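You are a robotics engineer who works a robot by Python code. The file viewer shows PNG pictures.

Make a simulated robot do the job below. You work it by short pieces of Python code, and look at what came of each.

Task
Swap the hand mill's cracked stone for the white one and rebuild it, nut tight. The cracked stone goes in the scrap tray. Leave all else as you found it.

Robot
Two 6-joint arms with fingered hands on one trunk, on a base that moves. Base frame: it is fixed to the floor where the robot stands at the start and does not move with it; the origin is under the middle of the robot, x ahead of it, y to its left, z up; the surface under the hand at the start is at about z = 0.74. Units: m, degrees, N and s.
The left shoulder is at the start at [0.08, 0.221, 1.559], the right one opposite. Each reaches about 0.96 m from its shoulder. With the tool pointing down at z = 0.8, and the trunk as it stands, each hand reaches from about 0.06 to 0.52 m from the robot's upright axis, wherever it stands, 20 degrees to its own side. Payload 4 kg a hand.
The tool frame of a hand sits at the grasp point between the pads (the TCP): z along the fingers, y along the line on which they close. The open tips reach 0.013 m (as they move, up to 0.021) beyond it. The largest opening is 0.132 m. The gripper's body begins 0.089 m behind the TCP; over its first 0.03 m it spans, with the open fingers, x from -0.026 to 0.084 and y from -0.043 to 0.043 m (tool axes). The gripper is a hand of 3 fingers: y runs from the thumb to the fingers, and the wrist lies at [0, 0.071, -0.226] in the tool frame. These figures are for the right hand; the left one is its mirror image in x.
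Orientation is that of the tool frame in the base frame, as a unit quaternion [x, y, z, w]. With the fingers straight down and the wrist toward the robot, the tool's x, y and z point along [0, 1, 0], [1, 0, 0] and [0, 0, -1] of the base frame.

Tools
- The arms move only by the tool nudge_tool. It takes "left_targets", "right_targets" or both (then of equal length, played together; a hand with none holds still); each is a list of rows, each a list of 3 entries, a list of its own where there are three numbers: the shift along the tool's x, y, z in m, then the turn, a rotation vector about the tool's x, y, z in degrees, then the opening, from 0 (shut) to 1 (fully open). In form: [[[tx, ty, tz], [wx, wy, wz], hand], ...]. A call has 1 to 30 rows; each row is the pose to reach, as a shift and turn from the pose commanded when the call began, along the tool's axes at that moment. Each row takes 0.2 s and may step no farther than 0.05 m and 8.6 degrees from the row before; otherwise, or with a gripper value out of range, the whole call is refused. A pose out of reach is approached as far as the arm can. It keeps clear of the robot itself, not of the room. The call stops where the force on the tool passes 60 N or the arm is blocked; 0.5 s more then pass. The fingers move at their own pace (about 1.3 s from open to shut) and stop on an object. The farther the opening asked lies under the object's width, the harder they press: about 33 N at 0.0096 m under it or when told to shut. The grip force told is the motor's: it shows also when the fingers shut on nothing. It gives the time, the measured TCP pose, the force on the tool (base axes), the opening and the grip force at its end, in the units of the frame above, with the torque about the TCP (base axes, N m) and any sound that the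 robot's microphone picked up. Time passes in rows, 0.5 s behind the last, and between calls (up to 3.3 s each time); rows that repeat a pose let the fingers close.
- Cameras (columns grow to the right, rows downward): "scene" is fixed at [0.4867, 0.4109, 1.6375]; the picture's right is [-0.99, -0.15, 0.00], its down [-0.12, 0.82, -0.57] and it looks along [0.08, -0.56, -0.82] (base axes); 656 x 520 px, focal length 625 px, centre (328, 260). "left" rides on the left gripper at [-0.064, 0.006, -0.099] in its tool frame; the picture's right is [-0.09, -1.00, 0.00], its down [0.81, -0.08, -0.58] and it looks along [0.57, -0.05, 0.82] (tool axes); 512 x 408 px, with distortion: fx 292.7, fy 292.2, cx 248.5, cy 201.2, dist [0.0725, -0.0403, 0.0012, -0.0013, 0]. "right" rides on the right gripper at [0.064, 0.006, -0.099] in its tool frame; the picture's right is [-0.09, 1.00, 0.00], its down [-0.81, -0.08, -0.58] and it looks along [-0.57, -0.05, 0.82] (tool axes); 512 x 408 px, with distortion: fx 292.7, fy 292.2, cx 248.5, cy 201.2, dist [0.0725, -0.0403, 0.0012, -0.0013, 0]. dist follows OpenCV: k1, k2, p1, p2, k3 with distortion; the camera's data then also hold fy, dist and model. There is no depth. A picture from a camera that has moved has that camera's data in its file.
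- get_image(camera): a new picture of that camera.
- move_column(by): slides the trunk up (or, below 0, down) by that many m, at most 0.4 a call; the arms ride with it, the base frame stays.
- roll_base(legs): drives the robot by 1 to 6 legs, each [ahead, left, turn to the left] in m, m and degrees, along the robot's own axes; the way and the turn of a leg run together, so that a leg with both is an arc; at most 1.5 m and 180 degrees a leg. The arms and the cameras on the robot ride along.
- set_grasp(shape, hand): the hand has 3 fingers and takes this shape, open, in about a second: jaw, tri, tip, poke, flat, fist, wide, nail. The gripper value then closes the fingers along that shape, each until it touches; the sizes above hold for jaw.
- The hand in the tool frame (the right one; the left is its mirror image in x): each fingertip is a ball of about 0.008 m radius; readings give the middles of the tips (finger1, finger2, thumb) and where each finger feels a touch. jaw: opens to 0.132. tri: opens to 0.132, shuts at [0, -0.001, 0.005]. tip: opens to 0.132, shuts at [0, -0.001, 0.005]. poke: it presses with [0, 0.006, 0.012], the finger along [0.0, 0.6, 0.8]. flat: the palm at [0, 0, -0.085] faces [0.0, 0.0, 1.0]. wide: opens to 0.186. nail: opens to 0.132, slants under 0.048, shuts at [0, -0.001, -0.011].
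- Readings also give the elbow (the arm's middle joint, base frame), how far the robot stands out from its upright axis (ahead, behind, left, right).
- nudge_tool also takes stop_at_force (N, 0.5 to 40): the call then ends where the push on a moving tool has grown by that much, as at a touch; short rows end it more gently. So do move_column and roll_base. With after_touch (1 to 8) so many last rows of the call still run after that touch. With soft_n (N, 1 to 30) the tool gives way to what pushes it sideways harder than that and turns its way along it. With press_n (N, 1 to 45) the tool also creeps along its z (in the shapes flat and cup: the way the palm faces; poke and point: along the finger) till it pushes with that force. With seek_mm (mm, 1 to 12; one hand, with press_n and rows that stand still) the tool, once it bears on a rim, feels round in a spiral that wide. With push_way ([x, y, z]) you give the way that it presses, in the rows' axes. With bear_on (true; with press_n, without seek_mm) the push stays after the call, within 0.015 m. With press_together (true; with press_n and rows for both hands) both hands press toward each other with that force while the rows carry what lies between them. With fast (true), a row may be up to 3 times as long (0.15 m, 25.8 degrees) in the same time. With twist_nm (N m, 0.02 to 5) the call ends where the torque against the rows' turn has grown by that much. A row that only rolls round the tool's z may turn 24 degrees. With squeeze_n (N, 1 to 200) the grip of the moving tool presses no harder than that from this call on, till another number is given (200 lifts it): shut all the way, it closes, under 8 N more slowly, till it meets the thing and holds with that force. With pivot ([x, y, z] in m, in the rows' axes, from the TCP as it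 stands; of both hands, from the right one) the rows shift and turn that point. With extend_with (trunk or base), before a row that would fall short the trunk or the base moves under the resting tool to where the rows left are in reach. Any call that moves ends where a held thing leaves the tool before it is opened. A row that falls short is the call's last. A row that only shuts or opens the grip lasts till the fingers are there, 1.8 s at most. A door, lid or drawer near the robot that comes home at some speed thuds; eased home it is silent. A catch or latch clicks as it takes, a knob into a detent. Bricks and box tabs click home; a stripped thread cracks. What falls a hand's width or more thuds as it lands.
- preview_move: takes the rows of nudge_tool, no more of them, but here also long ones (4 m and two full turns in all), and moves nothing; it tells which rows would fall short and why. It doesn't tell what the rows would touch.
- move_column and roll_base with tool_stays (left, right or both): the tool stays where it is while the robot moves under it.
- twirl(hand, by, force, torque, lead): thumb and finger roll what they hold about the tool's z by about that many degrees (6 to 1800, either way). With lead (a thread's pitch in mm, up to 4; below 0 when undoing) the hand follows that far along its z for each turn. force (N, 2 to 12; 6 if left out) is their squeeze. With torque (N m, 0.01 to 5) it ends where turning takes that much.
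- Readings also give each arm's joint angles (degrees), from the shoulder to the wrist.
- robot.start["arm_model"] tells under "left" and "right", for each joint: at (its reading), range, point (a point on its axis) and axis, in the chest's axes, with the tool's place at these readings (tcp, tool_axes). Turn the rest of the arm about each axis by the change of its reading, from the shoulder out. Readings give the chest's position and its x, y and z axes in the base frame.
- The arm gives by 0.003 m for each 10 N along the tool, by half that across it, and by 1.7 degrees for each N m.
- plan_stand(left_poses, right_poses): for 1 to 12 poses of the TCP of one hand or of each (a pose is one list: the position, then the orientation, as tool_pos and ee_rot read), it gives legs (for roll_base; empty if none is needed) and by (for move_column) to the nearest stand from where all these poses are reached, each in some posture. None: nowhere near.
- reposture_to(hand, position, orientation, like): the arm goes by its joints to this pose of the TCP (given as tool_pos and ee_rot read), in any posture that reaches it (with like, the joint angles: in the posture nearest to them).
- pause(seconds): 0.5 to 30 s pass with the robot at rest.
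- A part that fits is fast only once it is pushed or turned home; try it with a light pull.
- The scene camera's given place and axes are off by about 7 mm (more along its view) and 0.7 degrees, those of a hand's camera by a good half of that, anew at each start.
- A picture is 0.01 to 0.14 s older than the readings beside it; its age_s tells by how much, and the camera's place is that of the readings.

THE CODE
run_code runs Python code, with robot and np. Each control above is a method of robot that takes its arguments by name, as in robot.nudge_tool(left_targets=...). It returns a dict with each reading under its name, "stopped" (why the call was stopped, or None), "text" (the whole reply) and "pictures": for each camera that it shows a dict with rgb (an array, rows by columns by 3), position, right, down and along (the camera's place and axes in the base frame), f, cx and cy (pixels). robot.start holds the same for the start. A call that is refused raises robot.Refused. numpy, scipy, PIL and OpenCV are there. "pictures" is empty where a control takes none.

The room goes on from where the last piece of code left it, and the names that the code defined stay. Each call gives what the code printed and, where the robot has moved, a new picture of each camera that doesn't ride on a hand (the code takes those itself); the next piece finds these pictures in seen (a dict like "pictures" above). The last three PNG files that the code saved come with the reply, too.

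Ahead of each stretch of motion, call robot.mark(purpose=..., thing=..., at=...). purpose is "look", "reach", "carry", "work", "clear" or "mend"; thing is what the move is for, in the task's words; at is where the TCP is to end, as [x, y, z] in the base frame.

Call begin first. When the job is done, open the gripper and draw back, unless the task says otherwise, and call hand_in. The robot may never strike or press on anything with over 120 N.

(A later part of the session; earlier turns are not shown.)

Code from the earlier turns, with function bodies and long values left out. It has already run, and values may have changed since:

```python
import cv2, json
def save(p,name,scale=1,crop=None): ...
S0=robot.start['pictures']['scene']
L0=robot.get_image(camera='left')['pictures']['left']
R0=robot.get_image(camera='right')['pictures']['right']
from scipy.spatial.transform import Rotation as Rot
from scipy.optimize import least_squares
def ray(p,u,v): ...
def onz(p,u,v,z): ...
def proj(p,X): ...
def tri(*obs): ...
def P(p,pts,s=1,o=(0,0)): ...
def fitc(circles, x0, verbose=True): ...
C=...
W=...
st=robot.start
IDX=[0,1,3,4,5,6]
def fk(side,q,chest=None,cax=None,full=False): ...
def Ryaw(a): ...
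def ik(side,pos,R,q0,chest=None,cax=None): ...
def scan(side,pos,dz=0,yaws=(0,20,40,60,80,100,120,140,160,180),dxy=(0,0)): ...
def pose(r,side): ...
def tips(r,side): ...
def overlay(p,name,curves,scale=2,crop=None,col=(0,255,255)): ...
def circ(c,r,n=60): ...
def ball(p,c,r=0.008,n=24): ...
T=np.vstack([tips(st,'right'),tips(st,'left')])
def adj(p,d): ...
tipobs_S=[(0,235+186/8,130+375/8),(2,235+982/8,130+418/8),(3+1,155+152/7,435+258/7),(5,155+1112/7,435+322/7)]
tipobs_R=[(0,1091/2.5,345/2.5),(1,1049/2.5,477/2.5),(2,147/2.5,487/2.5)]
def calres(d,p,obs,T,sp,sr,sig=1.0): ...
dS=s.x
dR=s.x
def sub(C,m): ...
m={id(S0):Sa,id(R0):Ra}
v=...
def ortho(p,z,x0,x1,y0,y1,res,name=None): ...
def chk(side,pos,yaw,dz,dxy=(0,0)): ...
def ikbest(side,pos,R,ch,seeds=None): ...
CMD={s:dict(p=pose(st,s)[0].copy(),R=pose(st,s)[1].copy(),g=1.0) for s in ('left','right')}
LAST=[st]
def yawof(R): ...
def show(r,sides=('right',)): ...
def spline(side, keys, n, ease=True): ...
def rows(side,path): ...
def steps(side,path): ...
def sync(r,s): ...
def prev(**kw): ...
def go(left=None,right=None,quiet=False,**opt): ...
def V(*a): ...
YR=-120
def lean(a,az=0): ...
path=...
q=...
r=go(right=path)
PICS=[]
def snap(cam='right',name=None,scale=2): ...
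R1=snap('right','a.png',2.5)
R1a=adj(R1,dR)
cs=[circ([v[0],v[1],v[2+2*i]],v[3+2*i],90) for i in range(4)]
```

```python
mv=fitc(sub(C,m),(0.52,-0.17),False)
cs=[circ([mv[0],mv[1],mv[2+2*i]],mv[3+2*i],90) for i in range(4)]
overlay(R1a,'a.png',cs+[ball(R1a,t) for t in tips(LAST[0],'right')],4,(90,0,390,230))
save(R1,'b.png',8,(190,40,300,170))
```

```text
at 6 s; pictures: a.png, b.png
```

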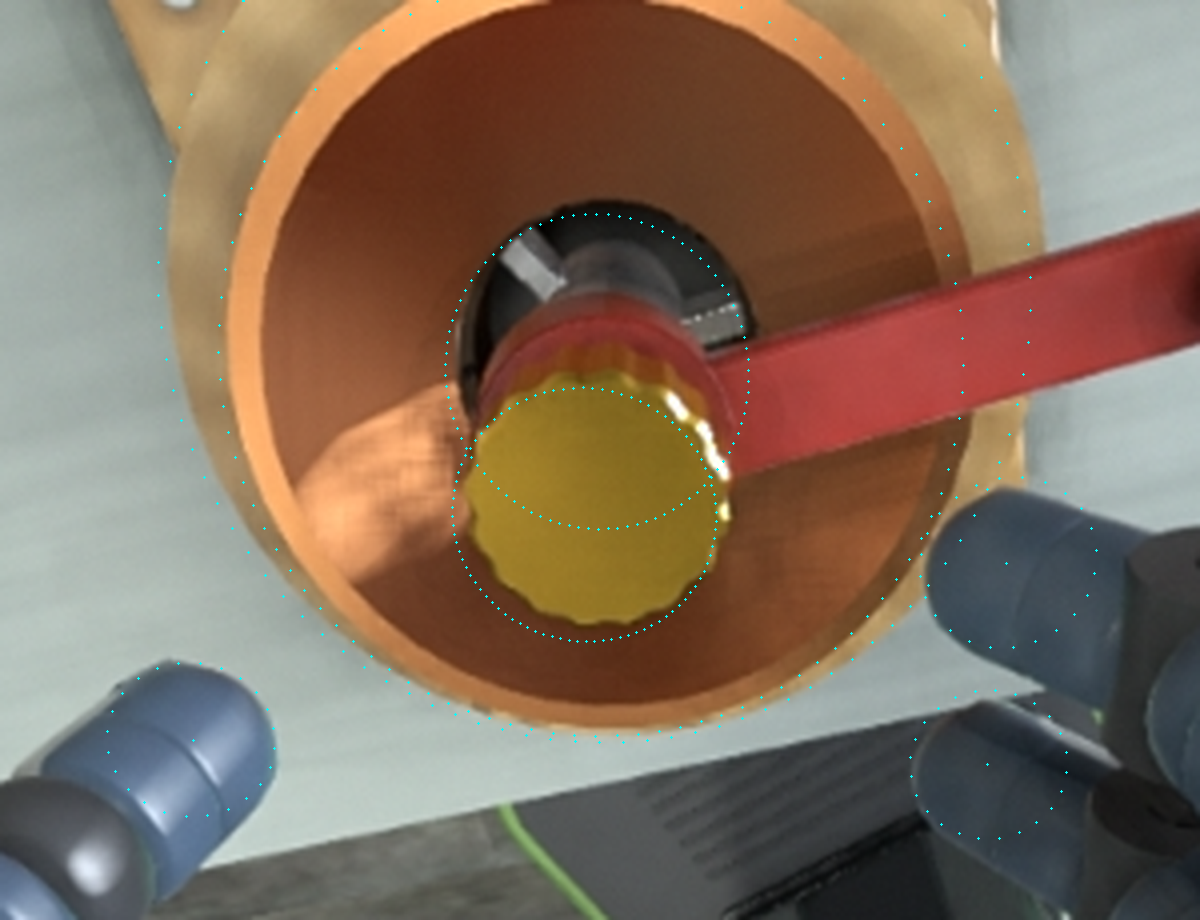

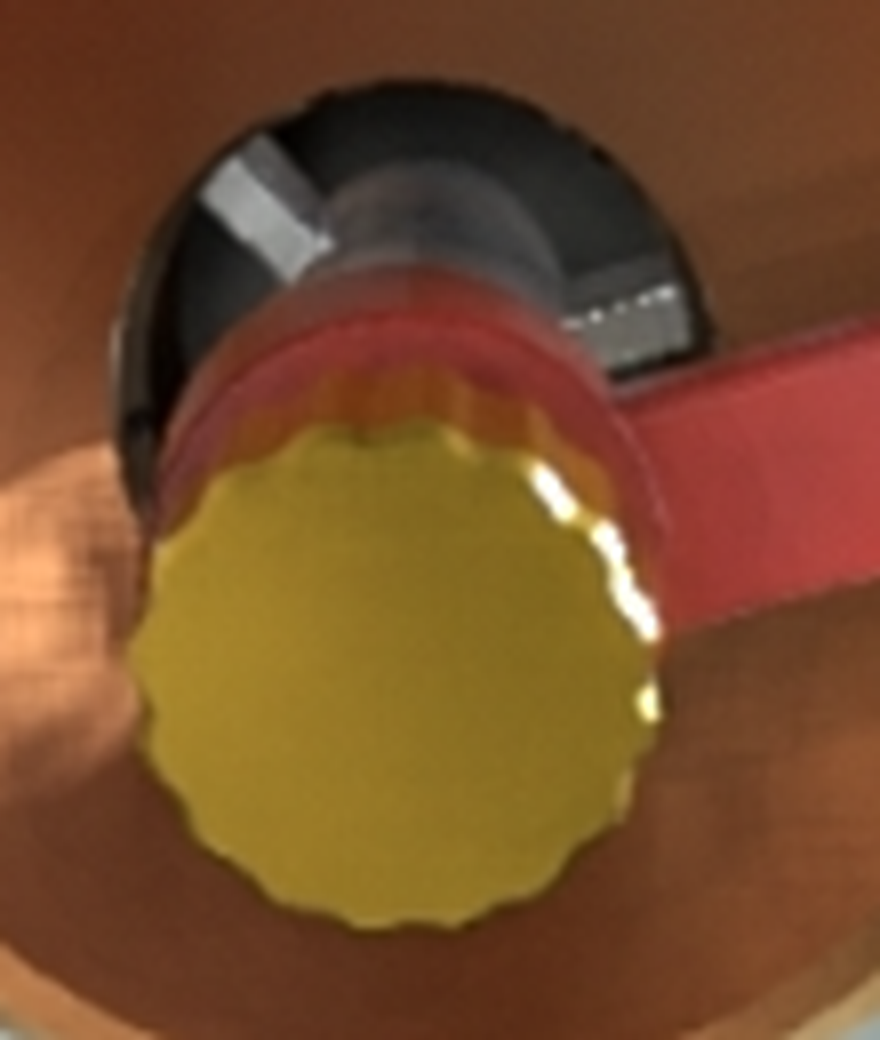

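```python
S0['cam']='scene';R0['cam']='right';L0['cam']='left'
CIR={n:dict(obs=list(c[0]),z=mv[2+2*i],r=mv[3+2*i],ax='mill') for i,(n,c) in enumerate(C.items())}
CIR['nut']['obs']+=P(R1,[(132,660),(660,700),(410,928),(400,425),(220,470),(590,510),(200,840),(610,825)],8,(190,40))
CIR['hole']['obs']+=P(R1,[(113,380),(200,185),(410,80),(600,150),(712,340)],8,(190,40))
CIR['hop']['obs']+=P(R1,[(228,340),(290,130),(400,8),(790,8),(910,140),(970,270),(955,480),(830,650),(610,731),(400,665),(280,520)],4,(90,0))
CIR['cov']['obs']+=P(R1,[(168,250),(185,130),(240,10),(1000,70),(1043,240),(1010,440),(215,480)],4,(90,0))
CIR['hubtop']=dict(obs=P(R1,[(160,490),(250,365),(410,310),(560,360),(650,470)],8,(190,40))+P(R0,[(180,0),(300,130),(358,270),(330,380),(240,430)],5),z=0.904,r=0.02,ax='mill')
CIR['hubbot']=dict(obs=P(R1,[(230,335),(410,262),(560,325)],8,(190,40))+P(R0,[(320,0),(410,130),(442,250),(410,350)],5)+P(S0,[(545,935),(460,905),(635,905)],10,(305,150)),z=0.89,r=0.02,ax='mill')
for n,c in W.items(): CIR['w'+n]=dict(obs=list(c[0]),z=0.772,r=c[2],ax='white')
AXES={'mill':np.array([0.5143,-0.1665]),'white':np.array([0.478,-0.442])}
PTS={'hex':dict(obs=[(S0,270+750/6,110+150/6),(R0,100+333/6,200+630/6)],X=V(0.4773,-0.4415,0.831)),
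     'tray':dict(obs=[(S0,270+128/6,110+475/6),(R0,757/2.5,470/2.5)],X=V(0.6533,-0.3339,0.7732))}
T1=tips(R1['reading'],'right')
KNOWN=[(S0,T[i],u,v_,1.0) for i,u,v_ in tipobs_S]+[(R0,T[i],u,v_,2.0) for i,u,v_ in tipobs_R]
KNOWN+=[(R1,T1[0],90+1012/4,572/4,2.5),(R1,T1[1],90+992/4,778/4,2.5),(R1,T1[2],90+192/4,740/4,2.5)]
DC={'scene':dS.copy(),'right':dR.copy(),'left':np.zeros(6)}
PRI={'scene':np.r_[.004,.004,.008,.45,.45,.45],'right':np.r_[.0025,.0025,.004,.25,.25,.25],'left':np.r_[.0025,.0025,.004,.25,.25,.25]}
def cal(p): 
    q=adj(p,DC[p['cam']])
    return adj(q,p['dp']) if 'dp' in p else q
def bundle():
    pics={}
    for c in list(CIR.values())+list(PTS.values()):
        for p,_,_ in c['obs']: pics[id(p)]=p
    for k in KNOWN: pics[id(k[0])]=k[0]
    hp=[p for p in pics.values() if p['cam']!='scene']
    x0=np.concatenate([DC[c] for c in DC]+[np.zeros(6) for p in hp]+[AXES[a] for a in AXES]+[[c['z'],c['r']] for c in CIR.values()]+[q['X'] for q in PTS.values()])
    def unpack(x):
        i=0
        for c in DC: DC[c]=x[i:i+6];i+=6
        for p in hp: p['dp']=x[i:i+6];i+=6
        for a in AXES: AXES[a]=x[i:i+2];i+=2
        for c in CIR.values(): c['z'],c['r']=x[i:i+2];i+=2
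        for q in PTS.values(): q['X']=x[i:i+3];i+=3
    nrm={}
    for c in CIR.values():
        for p,u,w in c['obs']:
            d=ray(p,u,w)[1]; nrm[(id(p),u,w)]=np.array([p['right'],p['down'],p['along']])@d
    def res(x):
        unpack(x); cp={k:cal(p) for k,p in pics.items()}; out=[]
        for c in CIR.values():
            for p,u,w in c['obs']:
                q=cp[id(p)]; d=np.array([q['right'],q['down'],q['along']]).T@nrm[(id(p),u,w)]; t=(c['z']-q['position'][2])/d[2]; X=q['position']+t*d
                out.append((np.linalg.norm(X[:2]-AXES[c['ax']])-c['r'])/t*p['f']/0.6)
        for c in PTS.values():
            for p,u,w in c['obs']: out+=list((proj(cp[id(p)],c['X'])[0]-[u,w])/0.6)
        for p,X,u,w,sg in KNOWN: out+=list((proj(cp[id(p)] if p['cam']=='scene' else adj(p,DC[p['cam']]),X)[0]-[u,w])/sg)
        for c in DC: out+=list(DC[c]/PRI[c])
        for p in hp: out+=list(p['dp']/np.r_[.0006,.0006,.0006,.12,.12,.12])
        return np.array(out)
    s=least_squares(res,x0,x_scale='jac',loss='soft_l1',f_scale=2); unpack(s.x)
    print('rms',np.sqrt(np.mean(s.fun**2)),'max',np.abs(s.fun).max()); print(DC); print(AXES)
    for n,c in CIR.items(): print('  ',n,'z %.4f r %.4f'%(c['z'],c['r']))
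    for n,c in PTS.items(): print('  ',n,c['X'])
    for p in hp: print('  dp',p['dp'])
bundle()
```

```text
rms 0.8831513587706818 max 3.6147823350338735
{'scene': array([-0.001 , -0.0014, -0.003 ,  0.2795,  0.603 , -0.1524]), 'right': array([ 0.0036,  0.0011,  0.0008,  0.0772,  0.122 , -0.2194]), 'left': array([-0.,  0.,  0., -0.,  0., -0.])}
{'mill': array([ 0.5141, -0.1681]), 'white': array([ 0.4772, -0.4461])}
   nut z 0.9179 r 0.0181
   hop z 0.8765 r 0.0607
   cov z 0.8519 r 0.0776
   hole z 0.8511 r 0.0277
   hubtop z 0.8994 r 0.0198
   hubbot z 0.8831 r 0.0201
   wtop z 0.7689 r 0.0583
   whole z 0.7696 r 0.0254
   hex [ 0.4768 -0.4452  0.8281]
   tray [ 0.6537 -0.3356  0.771 ]
  dp [ 0.0006  0.0002  0.0006 -0.0776  0.0103 -0.044 ]
  dp [-0.0004  0.0007  0.0002  0.0231  0.005   0.0192]
at 6 s; pictures: none, as the robot has not moved
```

```python
AX=AXES['mill'].copy()
sync(LAST[0],'right')
r=go(right=spline('right',[(1,V(AX[0],AX[1],0.9155),Ryaw(YR),0.36)],6))
R2=snap('right')
def millc(names=('nut','hop','hubtop')): return [circ([*AXES['mill'],CIR[n]['z']],CIR[n]['r'],90) for n in names]
overlay(cal(R2),'a.png',millc()+[ball(cal(R2),t) for t in tips(r,'right')],2.5)
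```

```text
t 8.0 stopped: None chest z 1.559
  right [ 0.5135 -0.1662  0.9173] yaw -119.9 z [-0.0014  0.0024 -1.    ] F [-0.1, 0.1, 0.5] T [0.03, -0.03, 0.01] w 0.0473 f 0.0 q [1.0, 2.5, 0.0, 86.9, 36.6, -71.3, 112.6]
   tips [[0.0125, 0.0319, 0.0046], [-0.0115, 0.0314, 0.0048], [0.0004, -0.0327, 0.004]] cmd-meas [ 0.0006 -0.0019 -0.0018]
   right joints allow a turn about the tool's z of : [40.0, -80.0]
at 8 s; pictures: scene, a.png
```

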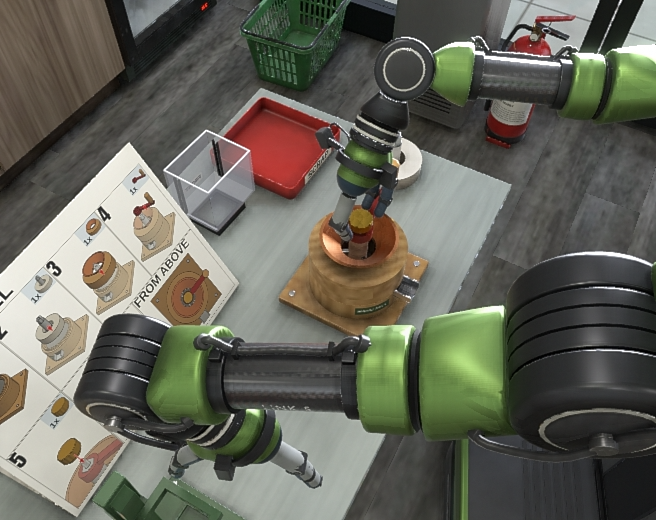

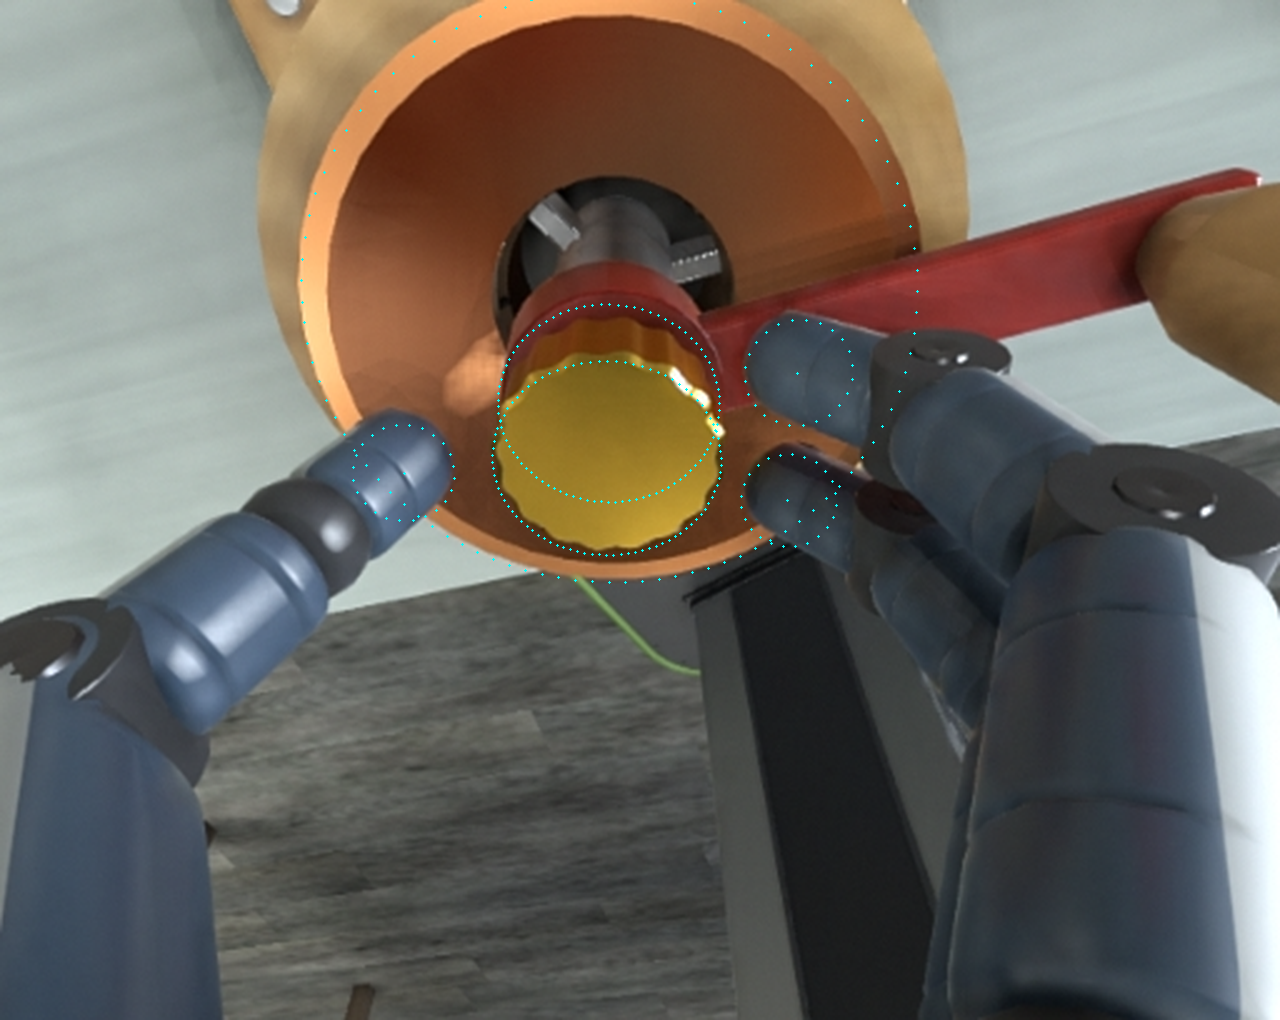

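```python
def toolcam(p):
    side=p['cam']; q=adj(p,DC[side]); t,R=pose(p['reading'],side); q=dict(q)
    q['position']=R.T@(q['position']-t)
    for k in ('right','down','along'): q[k]=R.T@q[k]
    return q
for p in (R1,R2): q=toolcam(p); print(q['position'],q['right'],q['along'])
def edgefit(p,c,r,ang=None,w=4,fit_r=False,fit_z=True,n=120,iters=3,chan=None,verbose=True):
    # circle normal to z in the frame of p; snaps to the strongest colour edge
    img=cv2.GaussianBlur(p['rgb'].astype('f4'),(0,0),0.7); c=np.array(c,float)
    A=np.linspace(0,360,n,endpoint=False) if ang is None else np.concatenate([np.arange(a,b,360/n) for a,b in ang])
    A=np.radians(A); e=np.stack([np.cos(A),np.sin(A),0*A],1)
    for it in range(iters):
        uv=proj(p,c+r*e); tn=proj(p,c+r*np.stack([np.cos(A+.01),np.sin(A+.01),0*A],1))-uv
        nn=np.stack([tn[:,1],-tn[:,0]],1); nn/=np.linalg.norm(nn,axis=1)[:,None]
        s=np.arange(-w,w+.01,0.25); Q=uv[:,None]+s[None,:,None]*nn[:,None]-0.5
        I=cv2.remap(img,Q[...,0].astype('f4'),Q[...,1].astype('f4'),cv2.INTER_LINEAR)
        g=np.linalg.norm(np.gradient(I,axis=1),axis=2) if chan is None else np.abs(np.gradient(I@np.array(chan,'f4'),axis=1))
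        k=g.argmax(1); pts=uv+s[k][:,None]*nn
        ok=(pts[:,0]>2)&(pts[:,1]>2)&(pts[:,0]<img.shape[1]-2)&(pts[:,1]<img.shape[0]-2)&(k>0)&(k<len(s)-1)
        def f(x):
            cc=np.array([x[0],x[1],x[2] if fit_z else c[2]]); rr=x[3] if fit_r else r
            return np.r_[np.sum((proj(p,cc+rr*e[ok])-pts[ok])*nn[ok],1),(x[2]-c[2])*1e-1,(x[3]-r)*1e-1]
        so=least_squares(f,np.r_[c,r],loss='cauchy',f_scale=0.6,x_scale=1e-3)
        c=np.array([so.x[0],so.x[1],so.x[2] if fit_z else c[2]]); r=so.x[3] if fit_r else r; w=max(2,w*0.6)
    if verbose: print('c',c,'r %.4f'%r,'med px %.2f'%np.median(np.abs(so.fun)),'n',ok.sum())
    return c,r,pts[ok]
q=toolcam(R2)
c,_,_=edgefit(q,[0,0,-0.001],0.0181,w=5)
t,R=pose(R2['reading'],'right'); print(t+R@c)
c2,_,_=edgefit(q,[0,0,0.041],0.0607,ang=[(100,170),(200,330)],w=3); print(t+R@c2)
```

```text
[ 0.0607  0.0094 -0.0999] [-0.0913  0.9958  0.0022] [-0.5712 -0.0541  0.819 ]
[ 0.0632  0.0094 -0.0995] [-0.0904  0.9959  0.0014] [-0.5704 -0.053   0.8197]
c [ 0.0042  0.0004 -0.0059] r 0.0181 med px 0.53 n 82
[ 0.5169 -0.1687  0.9232]
c [0.0037 0.0021 0.0399] r 0.0607 med px 0.24 n 60
[ 0.5156 -0.1697  0.8774]
at 8 s; pictures: none, as the robot has not moved
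```

```python
R0['reading']=st;L0['reading']=st
NOM={}
for side,ps,pos in (('right',(R0,R1,R2),V(0.064,0.006,-0.099)),('left',(L0,),V(-0.064,0.006,-0.099))):
    Ms=[pose(p['reading'],side)[1].T@np.array([p['right'],p['down'],p['along']]).T for p in ps]
    NOM[side]=(pos,Rot.from_matrix(Ms).mean().as_matrix())
    print(NOM[side][1].T)
    for p in ps:
        t,R=pose(p['reading'],side); print(R.T@(p['position']-t)-pos)
def nomcam(p):
    q=dict(p); q['position']=NOM[p['cam']][0]; q['right'],q['down'],q['along']=NOM[p['cam']][1].T; return q
def toolcam(p): return adj(nomcam(p),DC[p['cam']])
def campose(p):
    pos,M=NOM[p['cam']]; R=np.array([p['right'],p['down'],p['along']]).T@M.T
    R=Rot.from_matrix(R).as_matrix(); return p['position']-R@pos,R
for p in (R0,R1,R2): print(campose(p)[0],pose(p['reading'],'right')[0])
r=robot.get_image(camera='right'); print(r['text']); print(campose(dict(r['pictures']['right'],cam='right'))[0])
tb=lambda p:[ball(toolcam(p),np.array(t)) for t in p['reading'][p['cam']+'_fingertips']]
overlay(toolcam(R2),'a.png',tb(R2),5,(120,110,370,230))
overlay(toolcam(R1),'b.png',tb(R1),5,(120,110,370,230))
```

```text
[[-0.0946  0.9955  0.0009]
 [-0.8153 -0.0769 -0.5739]
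 [-0.5712 -0.055   0.8189]]
[-0.0016 -0.0002  0.0011]
[-0.0017 -0.     -0.001 ]
[ 0.0008 -0.0001 -0.0006]
[[-0.0919 -0.9958 -0.0003]
 [ 0.8141 -0.075  -0.5759]
 [ 0.5735 -0.0531  0.8175]]
[-0.002  -0.0008 -0.0018]
[ 0.6006 -0.2214  0.9421] [ 0.6007 -0.2199  0.9433]
[ 0.5107 -0.168   0.9754] [ 0.5121 -0.169   0.9744]
[ 0.5143 -0.1665  0.9179] [ 0.5135 -0.1662  0.9173]
taken
[ 0.5143 -0.1665  0.9179]
at 8 s; pictures: a.png, b.png
```

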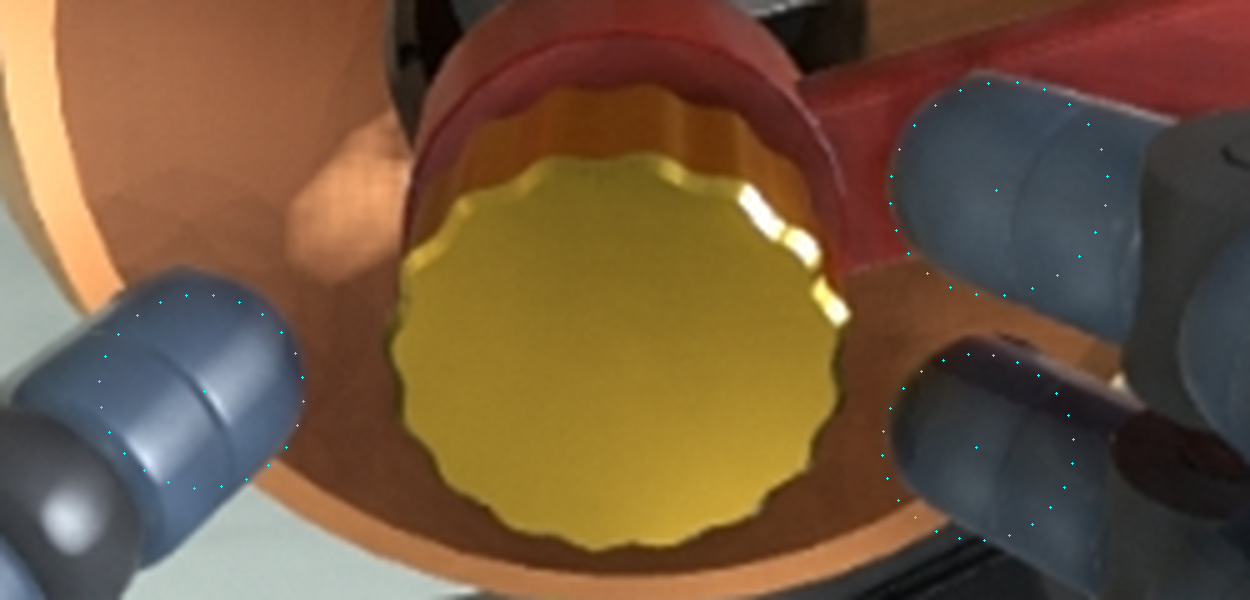

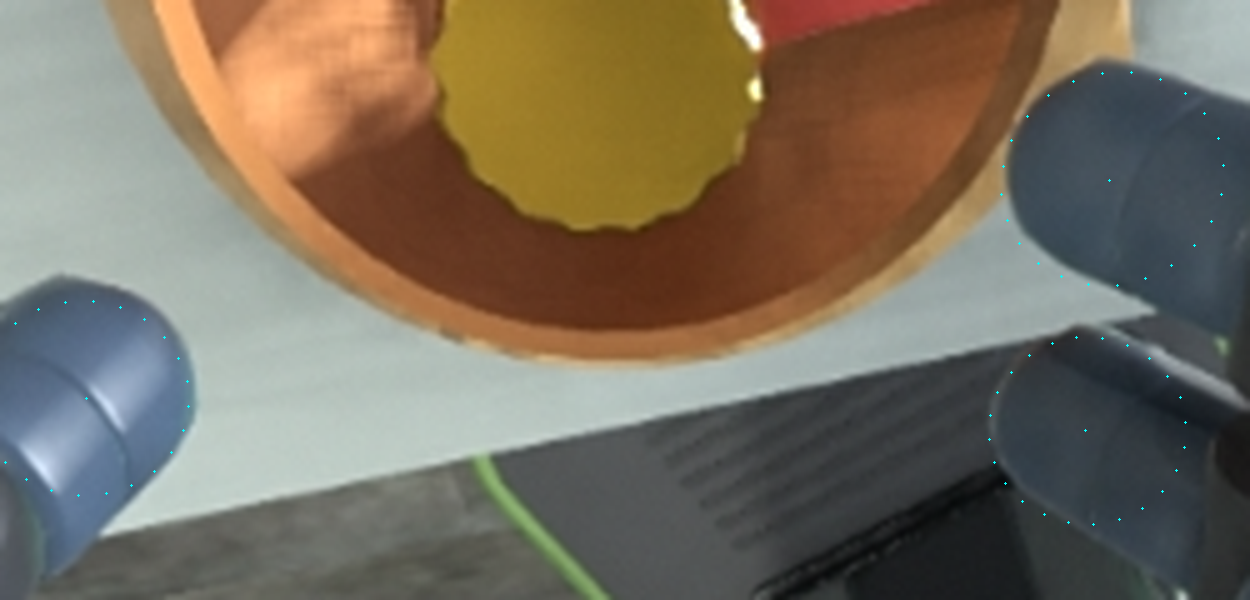

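```python
def meanpose(p):
    a,Ra_=campose(p); b,Rb=pose(p['reading'],p['cam'])
    return (a+b)/2,Rot.from_matrix([Ra_,Rb]).mean().as_matrix()
def basecam(p):
    if p['cam']=='scene': return p
    if 'mp' not in p: p['mp']=meanpose(p)
    t,R=p['mp']; q=nomcam(p); q['position']=t+R@q['position']
    for k in ('right','down','along'): q[k]=R@q[k]
    return q
def cal(p):
    q=adj(basecam(p),DC[p['cam']])
    return adj(q,p['dp']) if 'dp' in p else q
def tipT(p,i): return np.array(p['reading'][p['cam']+'_fingertips'][i])
KNOWN=[(S0,T[i],u,v_,1.0) for i,u,v_ in tipobs_S]+[(R0,tipT(R0,i),u,v_,2.0) for i,u,v_ in tipobs_R]
for p,L in ((R2,[(998,180),(984,437),(204,380)]),(R1,[(1113,170),(1087,430),(85,390)])):
    KNOWN+=[(p,tipT(p,i),120+x/5,110+y/5,1.5) for i,(x,y) in enumerate(L)]
CIR['nut']['obs']+=P(R2,[(392,345),(842,375),(620,546),(610,158),(470,200),(750,192),(460,490),(785,485)],5,(120,110))
CIR['hubtop']['obs']+=P(R2,[(415,185),(490,80),(620,32),(760,70),(838,170)],5,(120,110))
CIR['hop']['obs']+=P(R2,[(300,290),(335,140),(450,20),(830,60),(918,230),(620,578),(480,548),(345,430)],2.5)
CIR['cov']['obs']+=P(R2,[(257,210),(275,90),(335,5),(905,10),(955,110),(968,220)],2.5)
CIR['hole']['obs']+=P(R2,[(492,295),(530,210),(610,176),(700,215),(733,290)],2.5)
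def bundle(v=True):
    pics={}
    for c in list(CIR.values())+list(PTS.values()):
        for p,_,_ in c['obs']: pics[id(p)]=p
    for k in KNOWN: pics[id(k[0])]=k[0]
    hp=[p for p in pics.values() if p['cam']!='scene']
    x0=np.concatenate([DC[c] for c in DC]+[p.get('dp',np.zeros(6)) for p in hp]+[AXES[a] for a in AXES]+[[c['z'],c['r']] for c in CIR.values()]+[q['X'] for q in PTS.values()])
    def unpack(x):
        i=0
        for c in DC: DC[c]=x[i:i+6];i+=6
        for p in hp: p['dp']=x[i:i+6];i+=6
        for a in AXES: AXES[a]=x[i:i+2];i+=2
        for c in CIR.values(): c['z'],c['r']=x[i:i+2];i+=2
        for q in PTS.values(): q['X']=x[i:i+3];i+=3
    grp=[]
    for c in CIR.values():
        for k,p in pics.items():
            L=[np.array([p['right'],p['down'],p['along']])@ray(p,u,w)[1] for pp,u,w in c['obs'] if pp is p]
            if L: grp.append((c,k,np.array(L)))
    def res(x):
        unpack(x); cp={k:cal(p) for k,p in pics.items()}; out=[]
        for c,k,L in grp:
            q=cp[k]; d=L@np.array([q['right'],q['down'],q['along']]); t=(c['z']-q['position'][2])/d[:,2]; X=q['position']+t[:,None]*d
            out+=list((np.linalg.norm(X[:,:2]-AXES[c['ax']],axis=1)-c['r'])/t*q['f']/0.7)
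        for c in PTS.values():
            for p,u,w in c['obs']: out+=list((proj(cp[id(p)],c['X'])[0]-[u,w])/0.6)
        tc={}
        for p,X,u,w,sg in KNOWN:
            if id(p) not in tc: tc[id(p)]=cp[id(p)] if p['cam']=='scene' else toolcam(p)
            out+=list((proj(tc[id(p)],X)[0]-[u,w])/sg)
        for c in DC: out+=list(DC[c]/PRI[c])
        for p in hp: out+=list(p['dp']/np.r_[.0005,.0005,.0005,.1,.1,.1])
        return np.array(out)
    s=least_squares(res,x0,x_scale='jac',loss='soft_l1',f_scale=2); unpack(s.x)
    print('rms',np.sqrt(np.mean(s.fun**2)),'max',np.abs(s.fun).max()); print(DC); print(AXES)
    for n,c in CIR.items(): print('  ',n,'z %.4f r %.4f'%(c['z'],c['r']))
    for n,c in PTS.items(): print('  ',n,c['X'])
    if v:
        for p in hp: print('  dp',p['dp'])
bundle()
def toolpose(p):
    a=cal(p);b=toolcam(p); R=np.array([a['right'],a['down'],a['along']]).T@np.array([b['right'],b['down'],b['along']])
    return a['position']-R@b['position'],R
t,R=toolpose(R2); print(t,'nut top in tool',R.T@(V(*AXES['mill'],CIR['nut']['z'])-t))
```

```text
rms 0.8493623534381521 max 4.8166176521716375
{'scene': array([-0.0009, -0.0013, -0.0029,  0.2802,  0.6059, -0.1316]), 'right': array([ 0.0034,  0.0018,  0.002 ,  0.0799,  0.1856, -0.1794]), 'left': array([ 0.,  0.,  0.,  0.,  0., -0.])}
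{'mill': array([ 0.5139, -0.1685]), 'white': array([ 0.4769, -0.4465])}
   nut z 0.9174 r 0.0179
   hop z 0.8760 r 0.0607
   cov z 0.8513 r 0.0776
   hole z 0.8504 r 0.0276
   hubtop z 0.8981 r 0.0198
   hubbot z 0.8826 r 0.0200
   wtop z 0.7684 r 0.0583
   whole z 0.7690 r 0.0254
   hex [ 0.4765 -0.4454  0.8277]
   tray [ 0.6538 -0.3367  0.7696]
  dp [ 0.0004  0.      0.0007 -0.0384  0.0252 -0.0147]
  dp [-0.0001  0.0006 -0.0001  0.01   -0.0014  0.0034]
  dp [-0.0002  0.      0.     -0.004  -0.0055  0.0053]
[ 0.5139 -0.1662  0.9176] nut top in tool [0.0011 0.002  0.0002]
at 8 s; pictures: none, as the robot has not moved
```

```python
CMD['right']['p']=t.copy(); CMD['right']['R']=R.copy()
AX=AXES['mill'].copy()
r=go(right=spline('right',[(1,V(AX[0],AX[1]+0.0004,0.915),Ryaw(YR),0.29)],2))
robot.mark(purpose='work',thing='nut',at=[AX[0],AX[1],0.917])
r=robot.twirl(hand='right',by=-360,force=10,lead=-1.5); LAST[0]=r; print(r['text']); 
R3=snap('right'); overlay(cal(R3),'a.png',millc(),2.5)
```

```text
t 9.0 stopped: None chest z 1.559
  right [ 0.5141 -0.1684  0.9134] yaw -120.0 z [-0.0016 -0.0058 -1.    ] F [-1.0, -0.6, 0.3] T [-0.01, 0.0, 0.02] w 0.0374 f 0.0 q [1.1, 2.6, 0.0, 86.3, 36.2, -70.9, 112.2]
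   tips [[0.0117, 0.0259, 0.0058], [-0.0123, 0.0261, 0.0044], [-0.0008, -0.0272, 0.0041]] cmd-meas [-0.0002  0.0003  0.0016]
   right joints allow a turn about the tool's z of : [40.0, -80.0]
t: 72.8
left_tool_pos: [0.5999, 0.2213, 0.9416]
left_ee_rot: [0.707, 0.708, -0.001, -0.001]
left_contact_force: [0.3, 0.1, 0.0]
left_mean force: [0.07, 0.12, 0.01]
left_torque: [-0.01, -0.04, -0.01]
left_grip_width: 0.1317
left_finger_force: 0.1
left_shape: jaw
left_fingertips: [[-0.0124, 0.0741, 0.005], [0.0129, 0.074, 0.0049], [0.0004, -0.0756, 0.0036]]
left_joint angles: [0.0, 39.0, 0.0, 36.8, 0.0, -115.7, 0.1]
left_elbow: [0.3491, 0.2196, 1.2912]
right_tool_pos: [0.5123, -0.1675, 0.9156]
right_ee_rot: [0.967, 0.253, 0.003, 0.008]
right_contact_force: [-0.4, -0.4, -0.8]
right_mean force: [-0.01, -0.59, -0.26]
right_torque: [0.02, 0.0, 0.02]
right_grip_width: 0.0395
right_finger_force: 0.1
right_shape: tip
right_fingertips: [[0.012, 0.029, 0.0051], [-0.012, 0.027, 0.005], [-0.0002, -0.0286, 0.0036]]
right_joint angles: [0.6, 13.2, 0.0, 73.5, 34.5, -105.3, 63.8]
right_elbow: [0.2015, -0.225, 1.2034]
trunk travel left (down, up): [-0.811, 0.029]
robot x, y, heading: [-0.0044, 0.0012, -0.3]
stands out: [0.726, 0.29, 0.293, 0.293]
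chest position: [0.0045, -0.0005, 1.559]
chest axes: [[1.0, 0.0, -0.003], [0.0, 1.0, 0.0], [0.003, 0.0, 1.0]]
fingers rolled: -360.0
strokes: 7
at 73 s; pictures: scene, a.png
```

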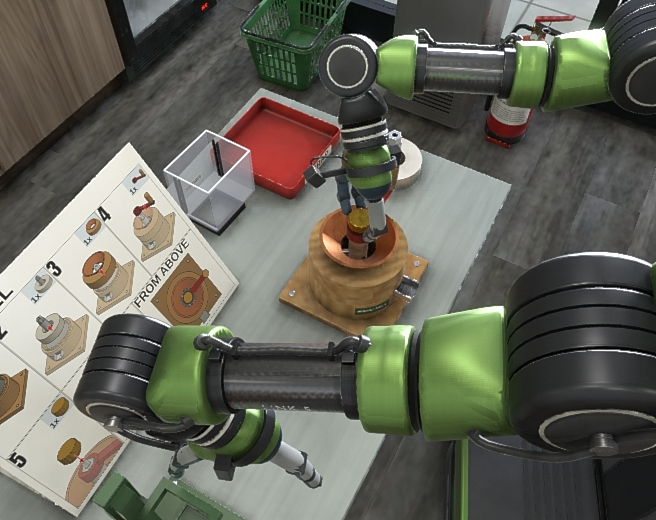

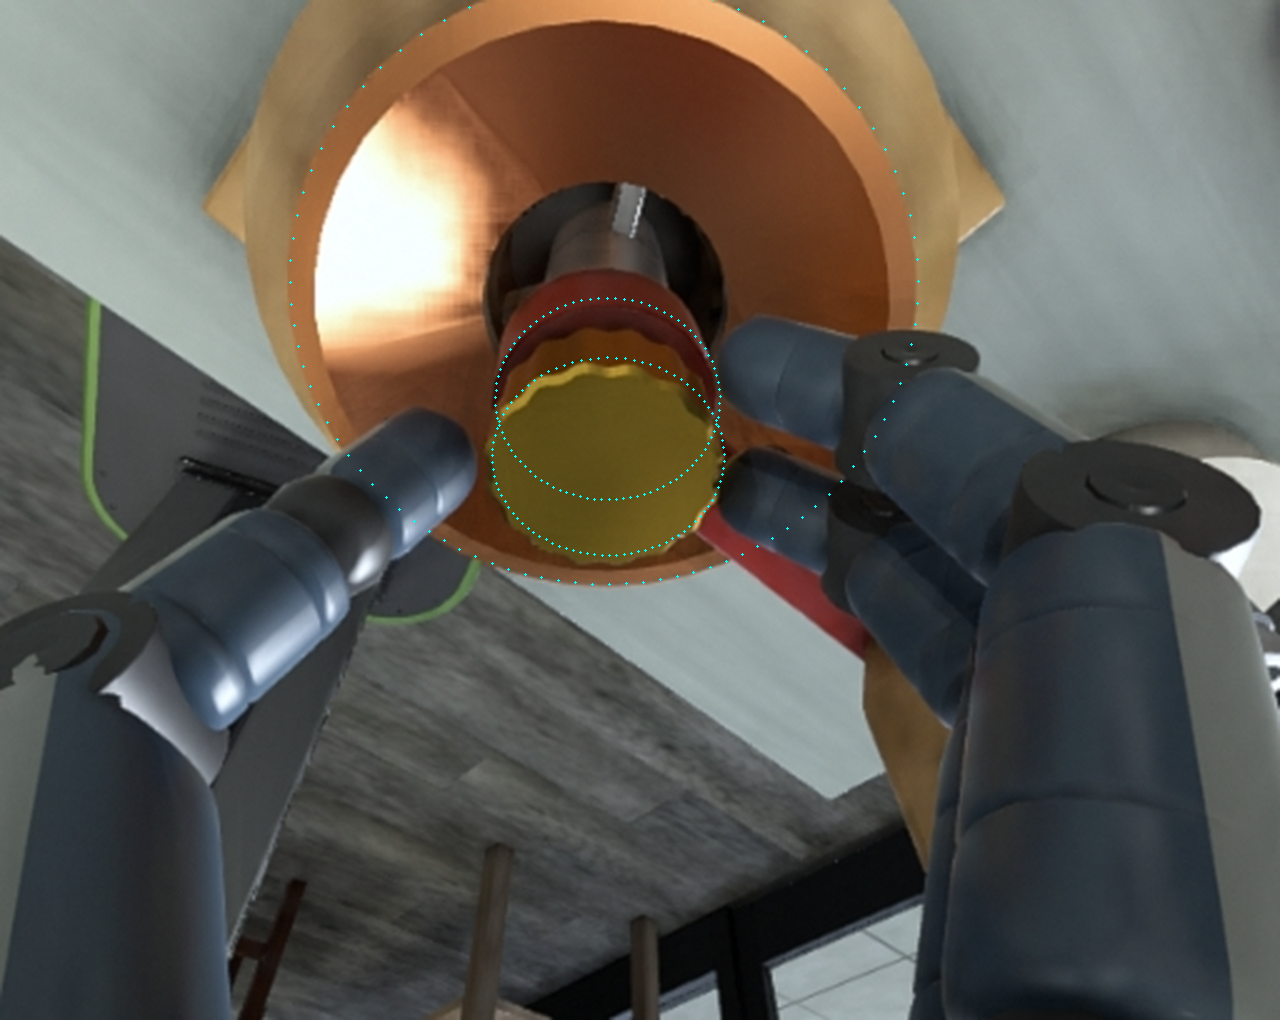

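```python
save(R3,'b.png',8,(180,90,310,240))
def nutz(p,z0):
    q=cal(p)
    ch,_,_=edgefit(q,[*AXES['mill'],CIR['hop']['z']],CIR['hop']['r'],w=3,fit_z=False)
    cn,_,pts=edgefit(q,[*ch[:2],z0],CIR['nut']['r'],w=3,chan=(0,1,-0.5))
    # height along the axis
    f=lambda z:[np.linalg.norm(onz(q,u,w_,z[0])[:2]-ch[:2])-CIR['nut']['r'] for u,w_ in pts]
    print('z on axis',least_squares(f,[z0],loss='cauchy',f_scale=3e-4,x_scale=1e-3).x)
nutz(R2,0.9174);nutz(R3,0.919)
```

```text
c [ 0.5142 -0.1685  0.876 ] r 0.0607 med px 0.45 n 96
c [ 0.5139 -0.1683  0.9171] r 0.0179 med px 0.71 n 113
z on axis [0.9177]
c [ 0.5135 -0.1681  0.876 ] r 0.0607 med px 0.29 n 98
c [ 0.5136 -0.168   0.9194] r 0.0179 med px 0.64 n 109
z on axis [0.9192]
at 73 s; pictures: b.png
```

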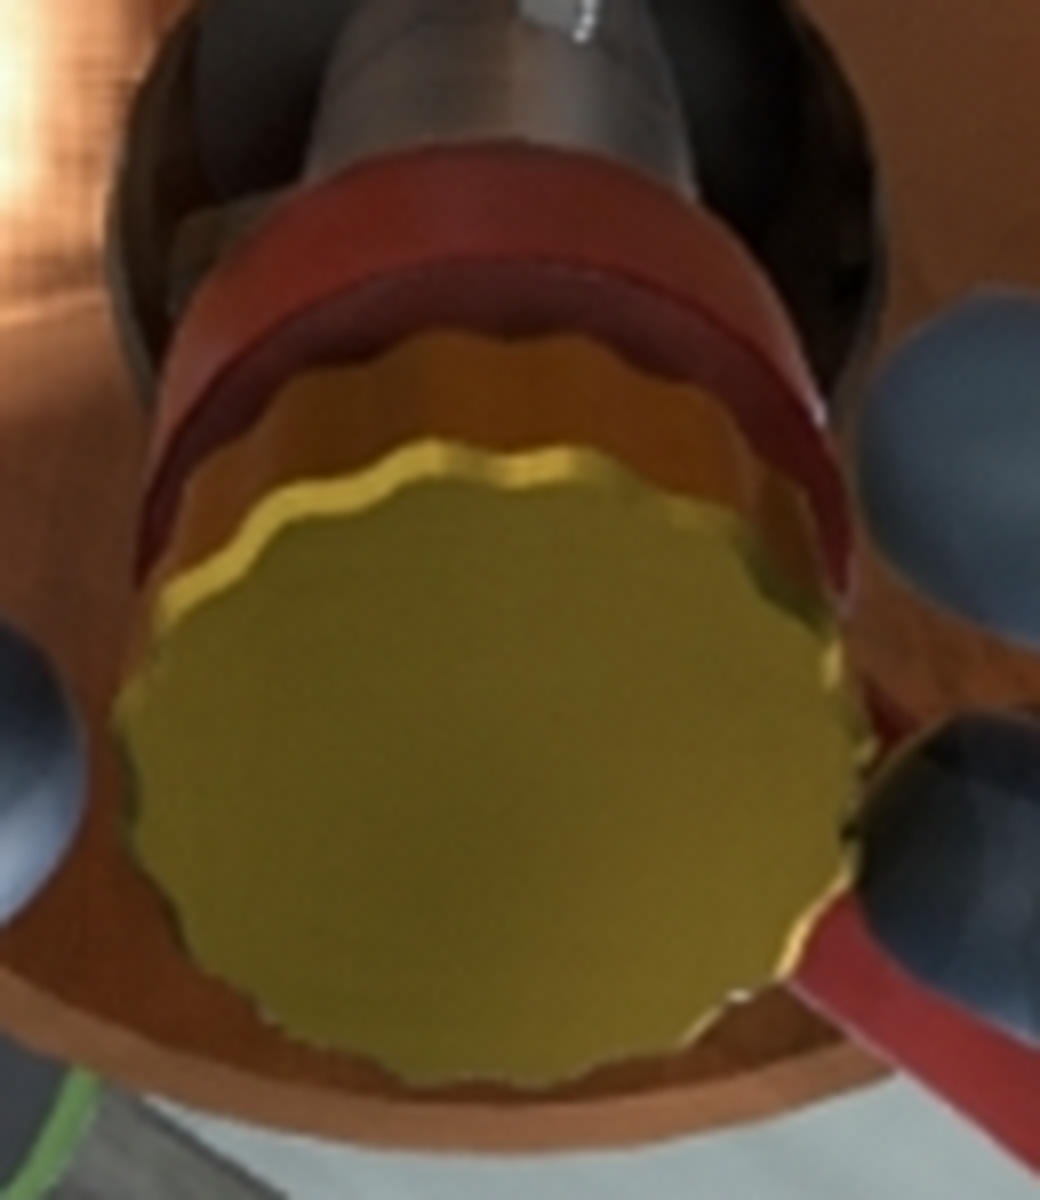

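```python
r=robot.twirl(hand='right',by=-1080,force=8,lead=-2.0); LAST[0]=r; sync(r,'right'); show(r); 
R4=snap('right'); overlay(cal(R4),'a.png',millc(),2.5)
```

```text
t 135.6 stopped: None chest z 1.559
  right [ 0.5128 -0.1666  0.9174] yaw -61.0 z [ 0.0097 -0.0057 -0.9999] F [0.2, 0.3, 1.2] T [0.03, 0.03, -0.01] w 0.0397 f 0.1 q [0.8, 13.2, 0.0, 73.6, 35.0, -105.3, 64.0]
   tips [[0.012, 0.029, 0.0051], [-0.0126, 0.0295, 0.0053], [0.0003, -0.0292, 0.0055]] cmd-meas [0. 0. 0.]
   left_mean force : [-0.1, 0.02, 0.13]
   right_mean force : [-0.02, -0.5, -0.1]
   fingers rolled : -360.0
   strokes : 6
at 136 s; pictures: scene, a.png
```

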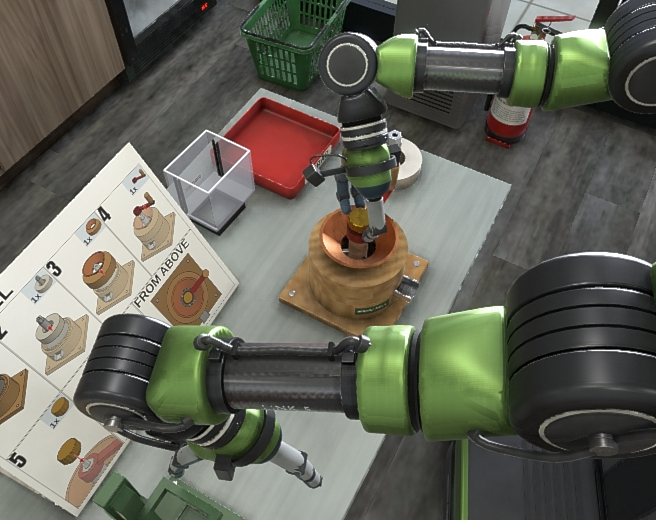

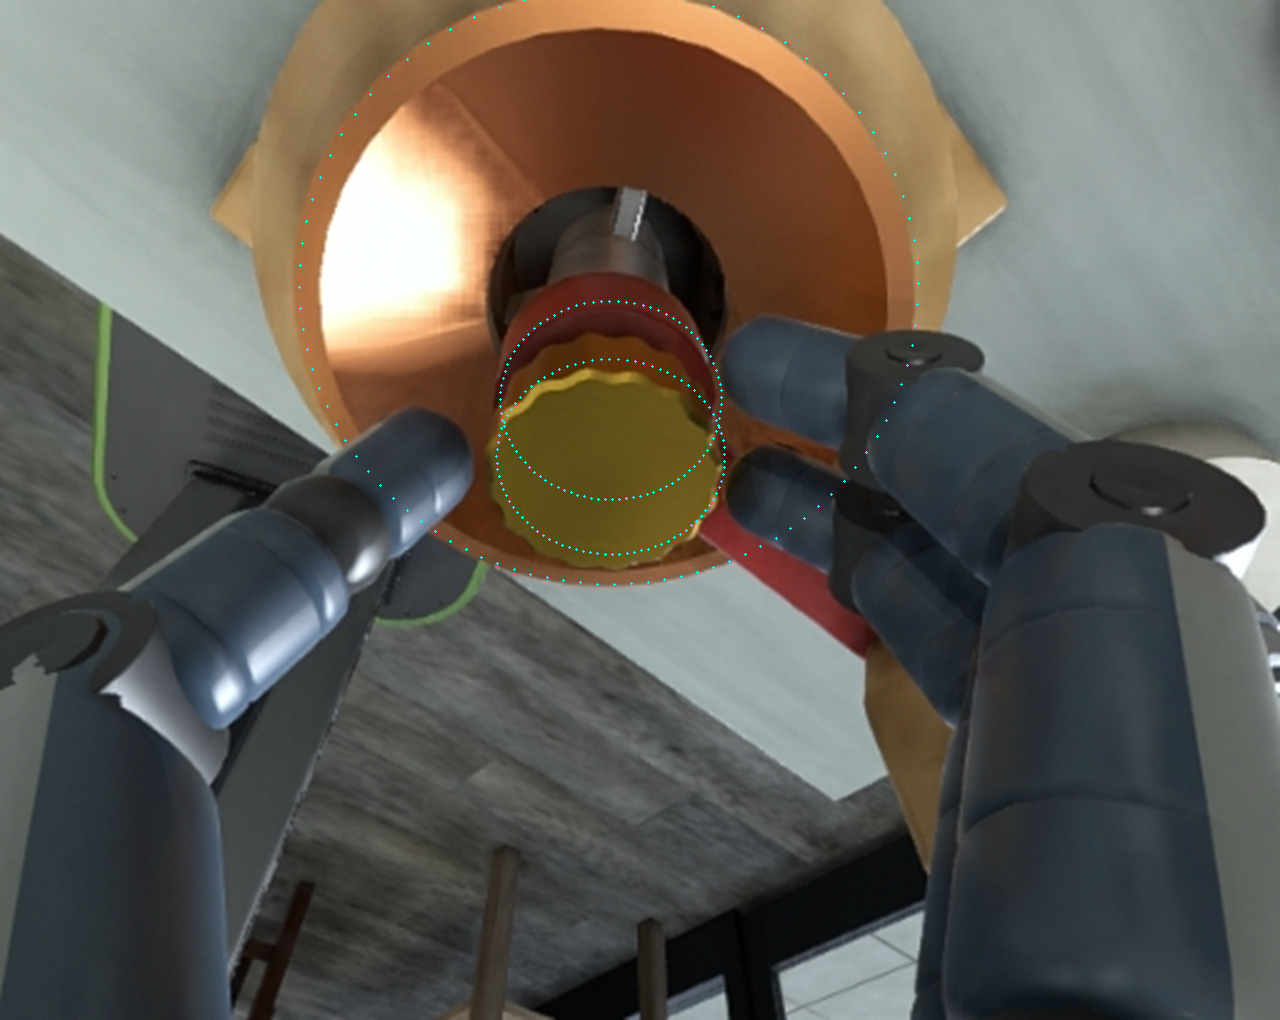

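```python
print(r['text'][-300:]); nutz(R4,0.921)
```

```text
0.2015, -0.225, 1.2034]
trunk travel left (down, up): [-0.811, 0.029]
robot x, y, heading: [-0.0044, 0.0012, -0.3]
stands out: [0.726, 0.29, 0.293, 0.293]
chest position: [0.0046, -0.0005, 1.559]
chest axes: [[1.0, 0.0, -0.0031], [0.0, 1.0, 0.0], [0.0031, 0.0, 1.0]]
fingers rolled: -360.0
strokes: 6
c [ 0.5135 -0.1674  0.876 ] r 0.0607 med px 0.55 n 101
c [ 0.5134 -0.1677  0.9209] r 0.0179 med px 0.54 n 116
z on axis [0.9211]
at 136 s; pictures: none, as the robot has not moved
```

```python
for i in range(2):
    r=robot.twirl(hand='right',by=-1080,force=8,lead=-2.0); LAST[0]=r; sync(r,'right'); show(r); print(r['text'][-120:])
    R5=snap('right')
    if r['stopped'] or r['right_finger_force']>1 or abs(r['fingers rolled'])<350: break
    nutz(R5,0.923+0.0018*i)
overlay(cal(R5),'a.png',millc(),2.5)
```

```text
t 199.7 stopped: None chest z 1.559
  right [ 0.5129 -0.1688  0.9171] yaw -61.5 z [ 0.0121  0.001  -0.9999] F [0.3, 0.2, 0.3] T [0.0, -0.02, -0.02] w 0.0381 f 0.1 q [1.2, 12.9, 0.0, 74.1, 35.5, -105.3, 64.0]
   tips [[0.0116, 0.0274, 0.0055], [-0.0122, 0.0273, 0.0063], [0.0005, -0.0279, 0.0044]] cmd-meas [0. 0. 0.]
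   left_mean force : [-0.06, 0.05, -0.07]
   right_mean force : [-0.22, -0.02, -0.06]
   fingers rolled : -360.0
   strokes : 6
, -0.0005, 1.559]
chest axes: [[1.0, 0.0, -0.003], [0.0, 1.0, 0.0], [0.003, 0.0, 1.0]]
fingers rolled: -360.0
strokes: 6
c [ 0.5134 -0.1681  0.876 ] r 0.0607 med px 0.24 n 99
c [ 0.5133 -0.1681  0.9216] r 0.0179 med px 0.53 n 114
z on axis [0.9216]
t 262.6 stopped: None chest z 1.559
  right [ 0.5126 -0.1686  0.9206] yaw -62.0 z [ 0.0218  0.0034 -0.9998] F [0.1, 0.9, 0.4] T [0.01, 0.01, 0.01] w 0.0383 f 0.0 q [1.3, 12.5, 0.0, 75.0, 35.7, -105.2, 64.4]
   tips [[0.0118, 0.0284, 0.0053], [-0.0121, 0.0274, 0.0067], [0.0001, -0.0288, 0.0037]] cmd-meas [0. 0. 0.]
   left_mean force : [0.1, -0.41, -0.04]
   right_mean force : [-0.12, 0.07, -0.08]
   fingers rolled : -360.0
   strokes : 6
, -0.0005, 1.559]
chest axes: [[1.0, 0.0, -0.003], [0.0, 1.0, 0.0], [0.003, 0.0, 1.0]]
fingers rolled: -360.0
strokes: 6
c [ 0.5134 -0.168   0.876 ] r 0.0607 med px 0.38 n 100
c [ 0.5133 -0.1682  0.9235] r 0.0179 med px 0.62 n 110
z on axis [0.9238]
at 263 s; pictures: scene, a.png
```

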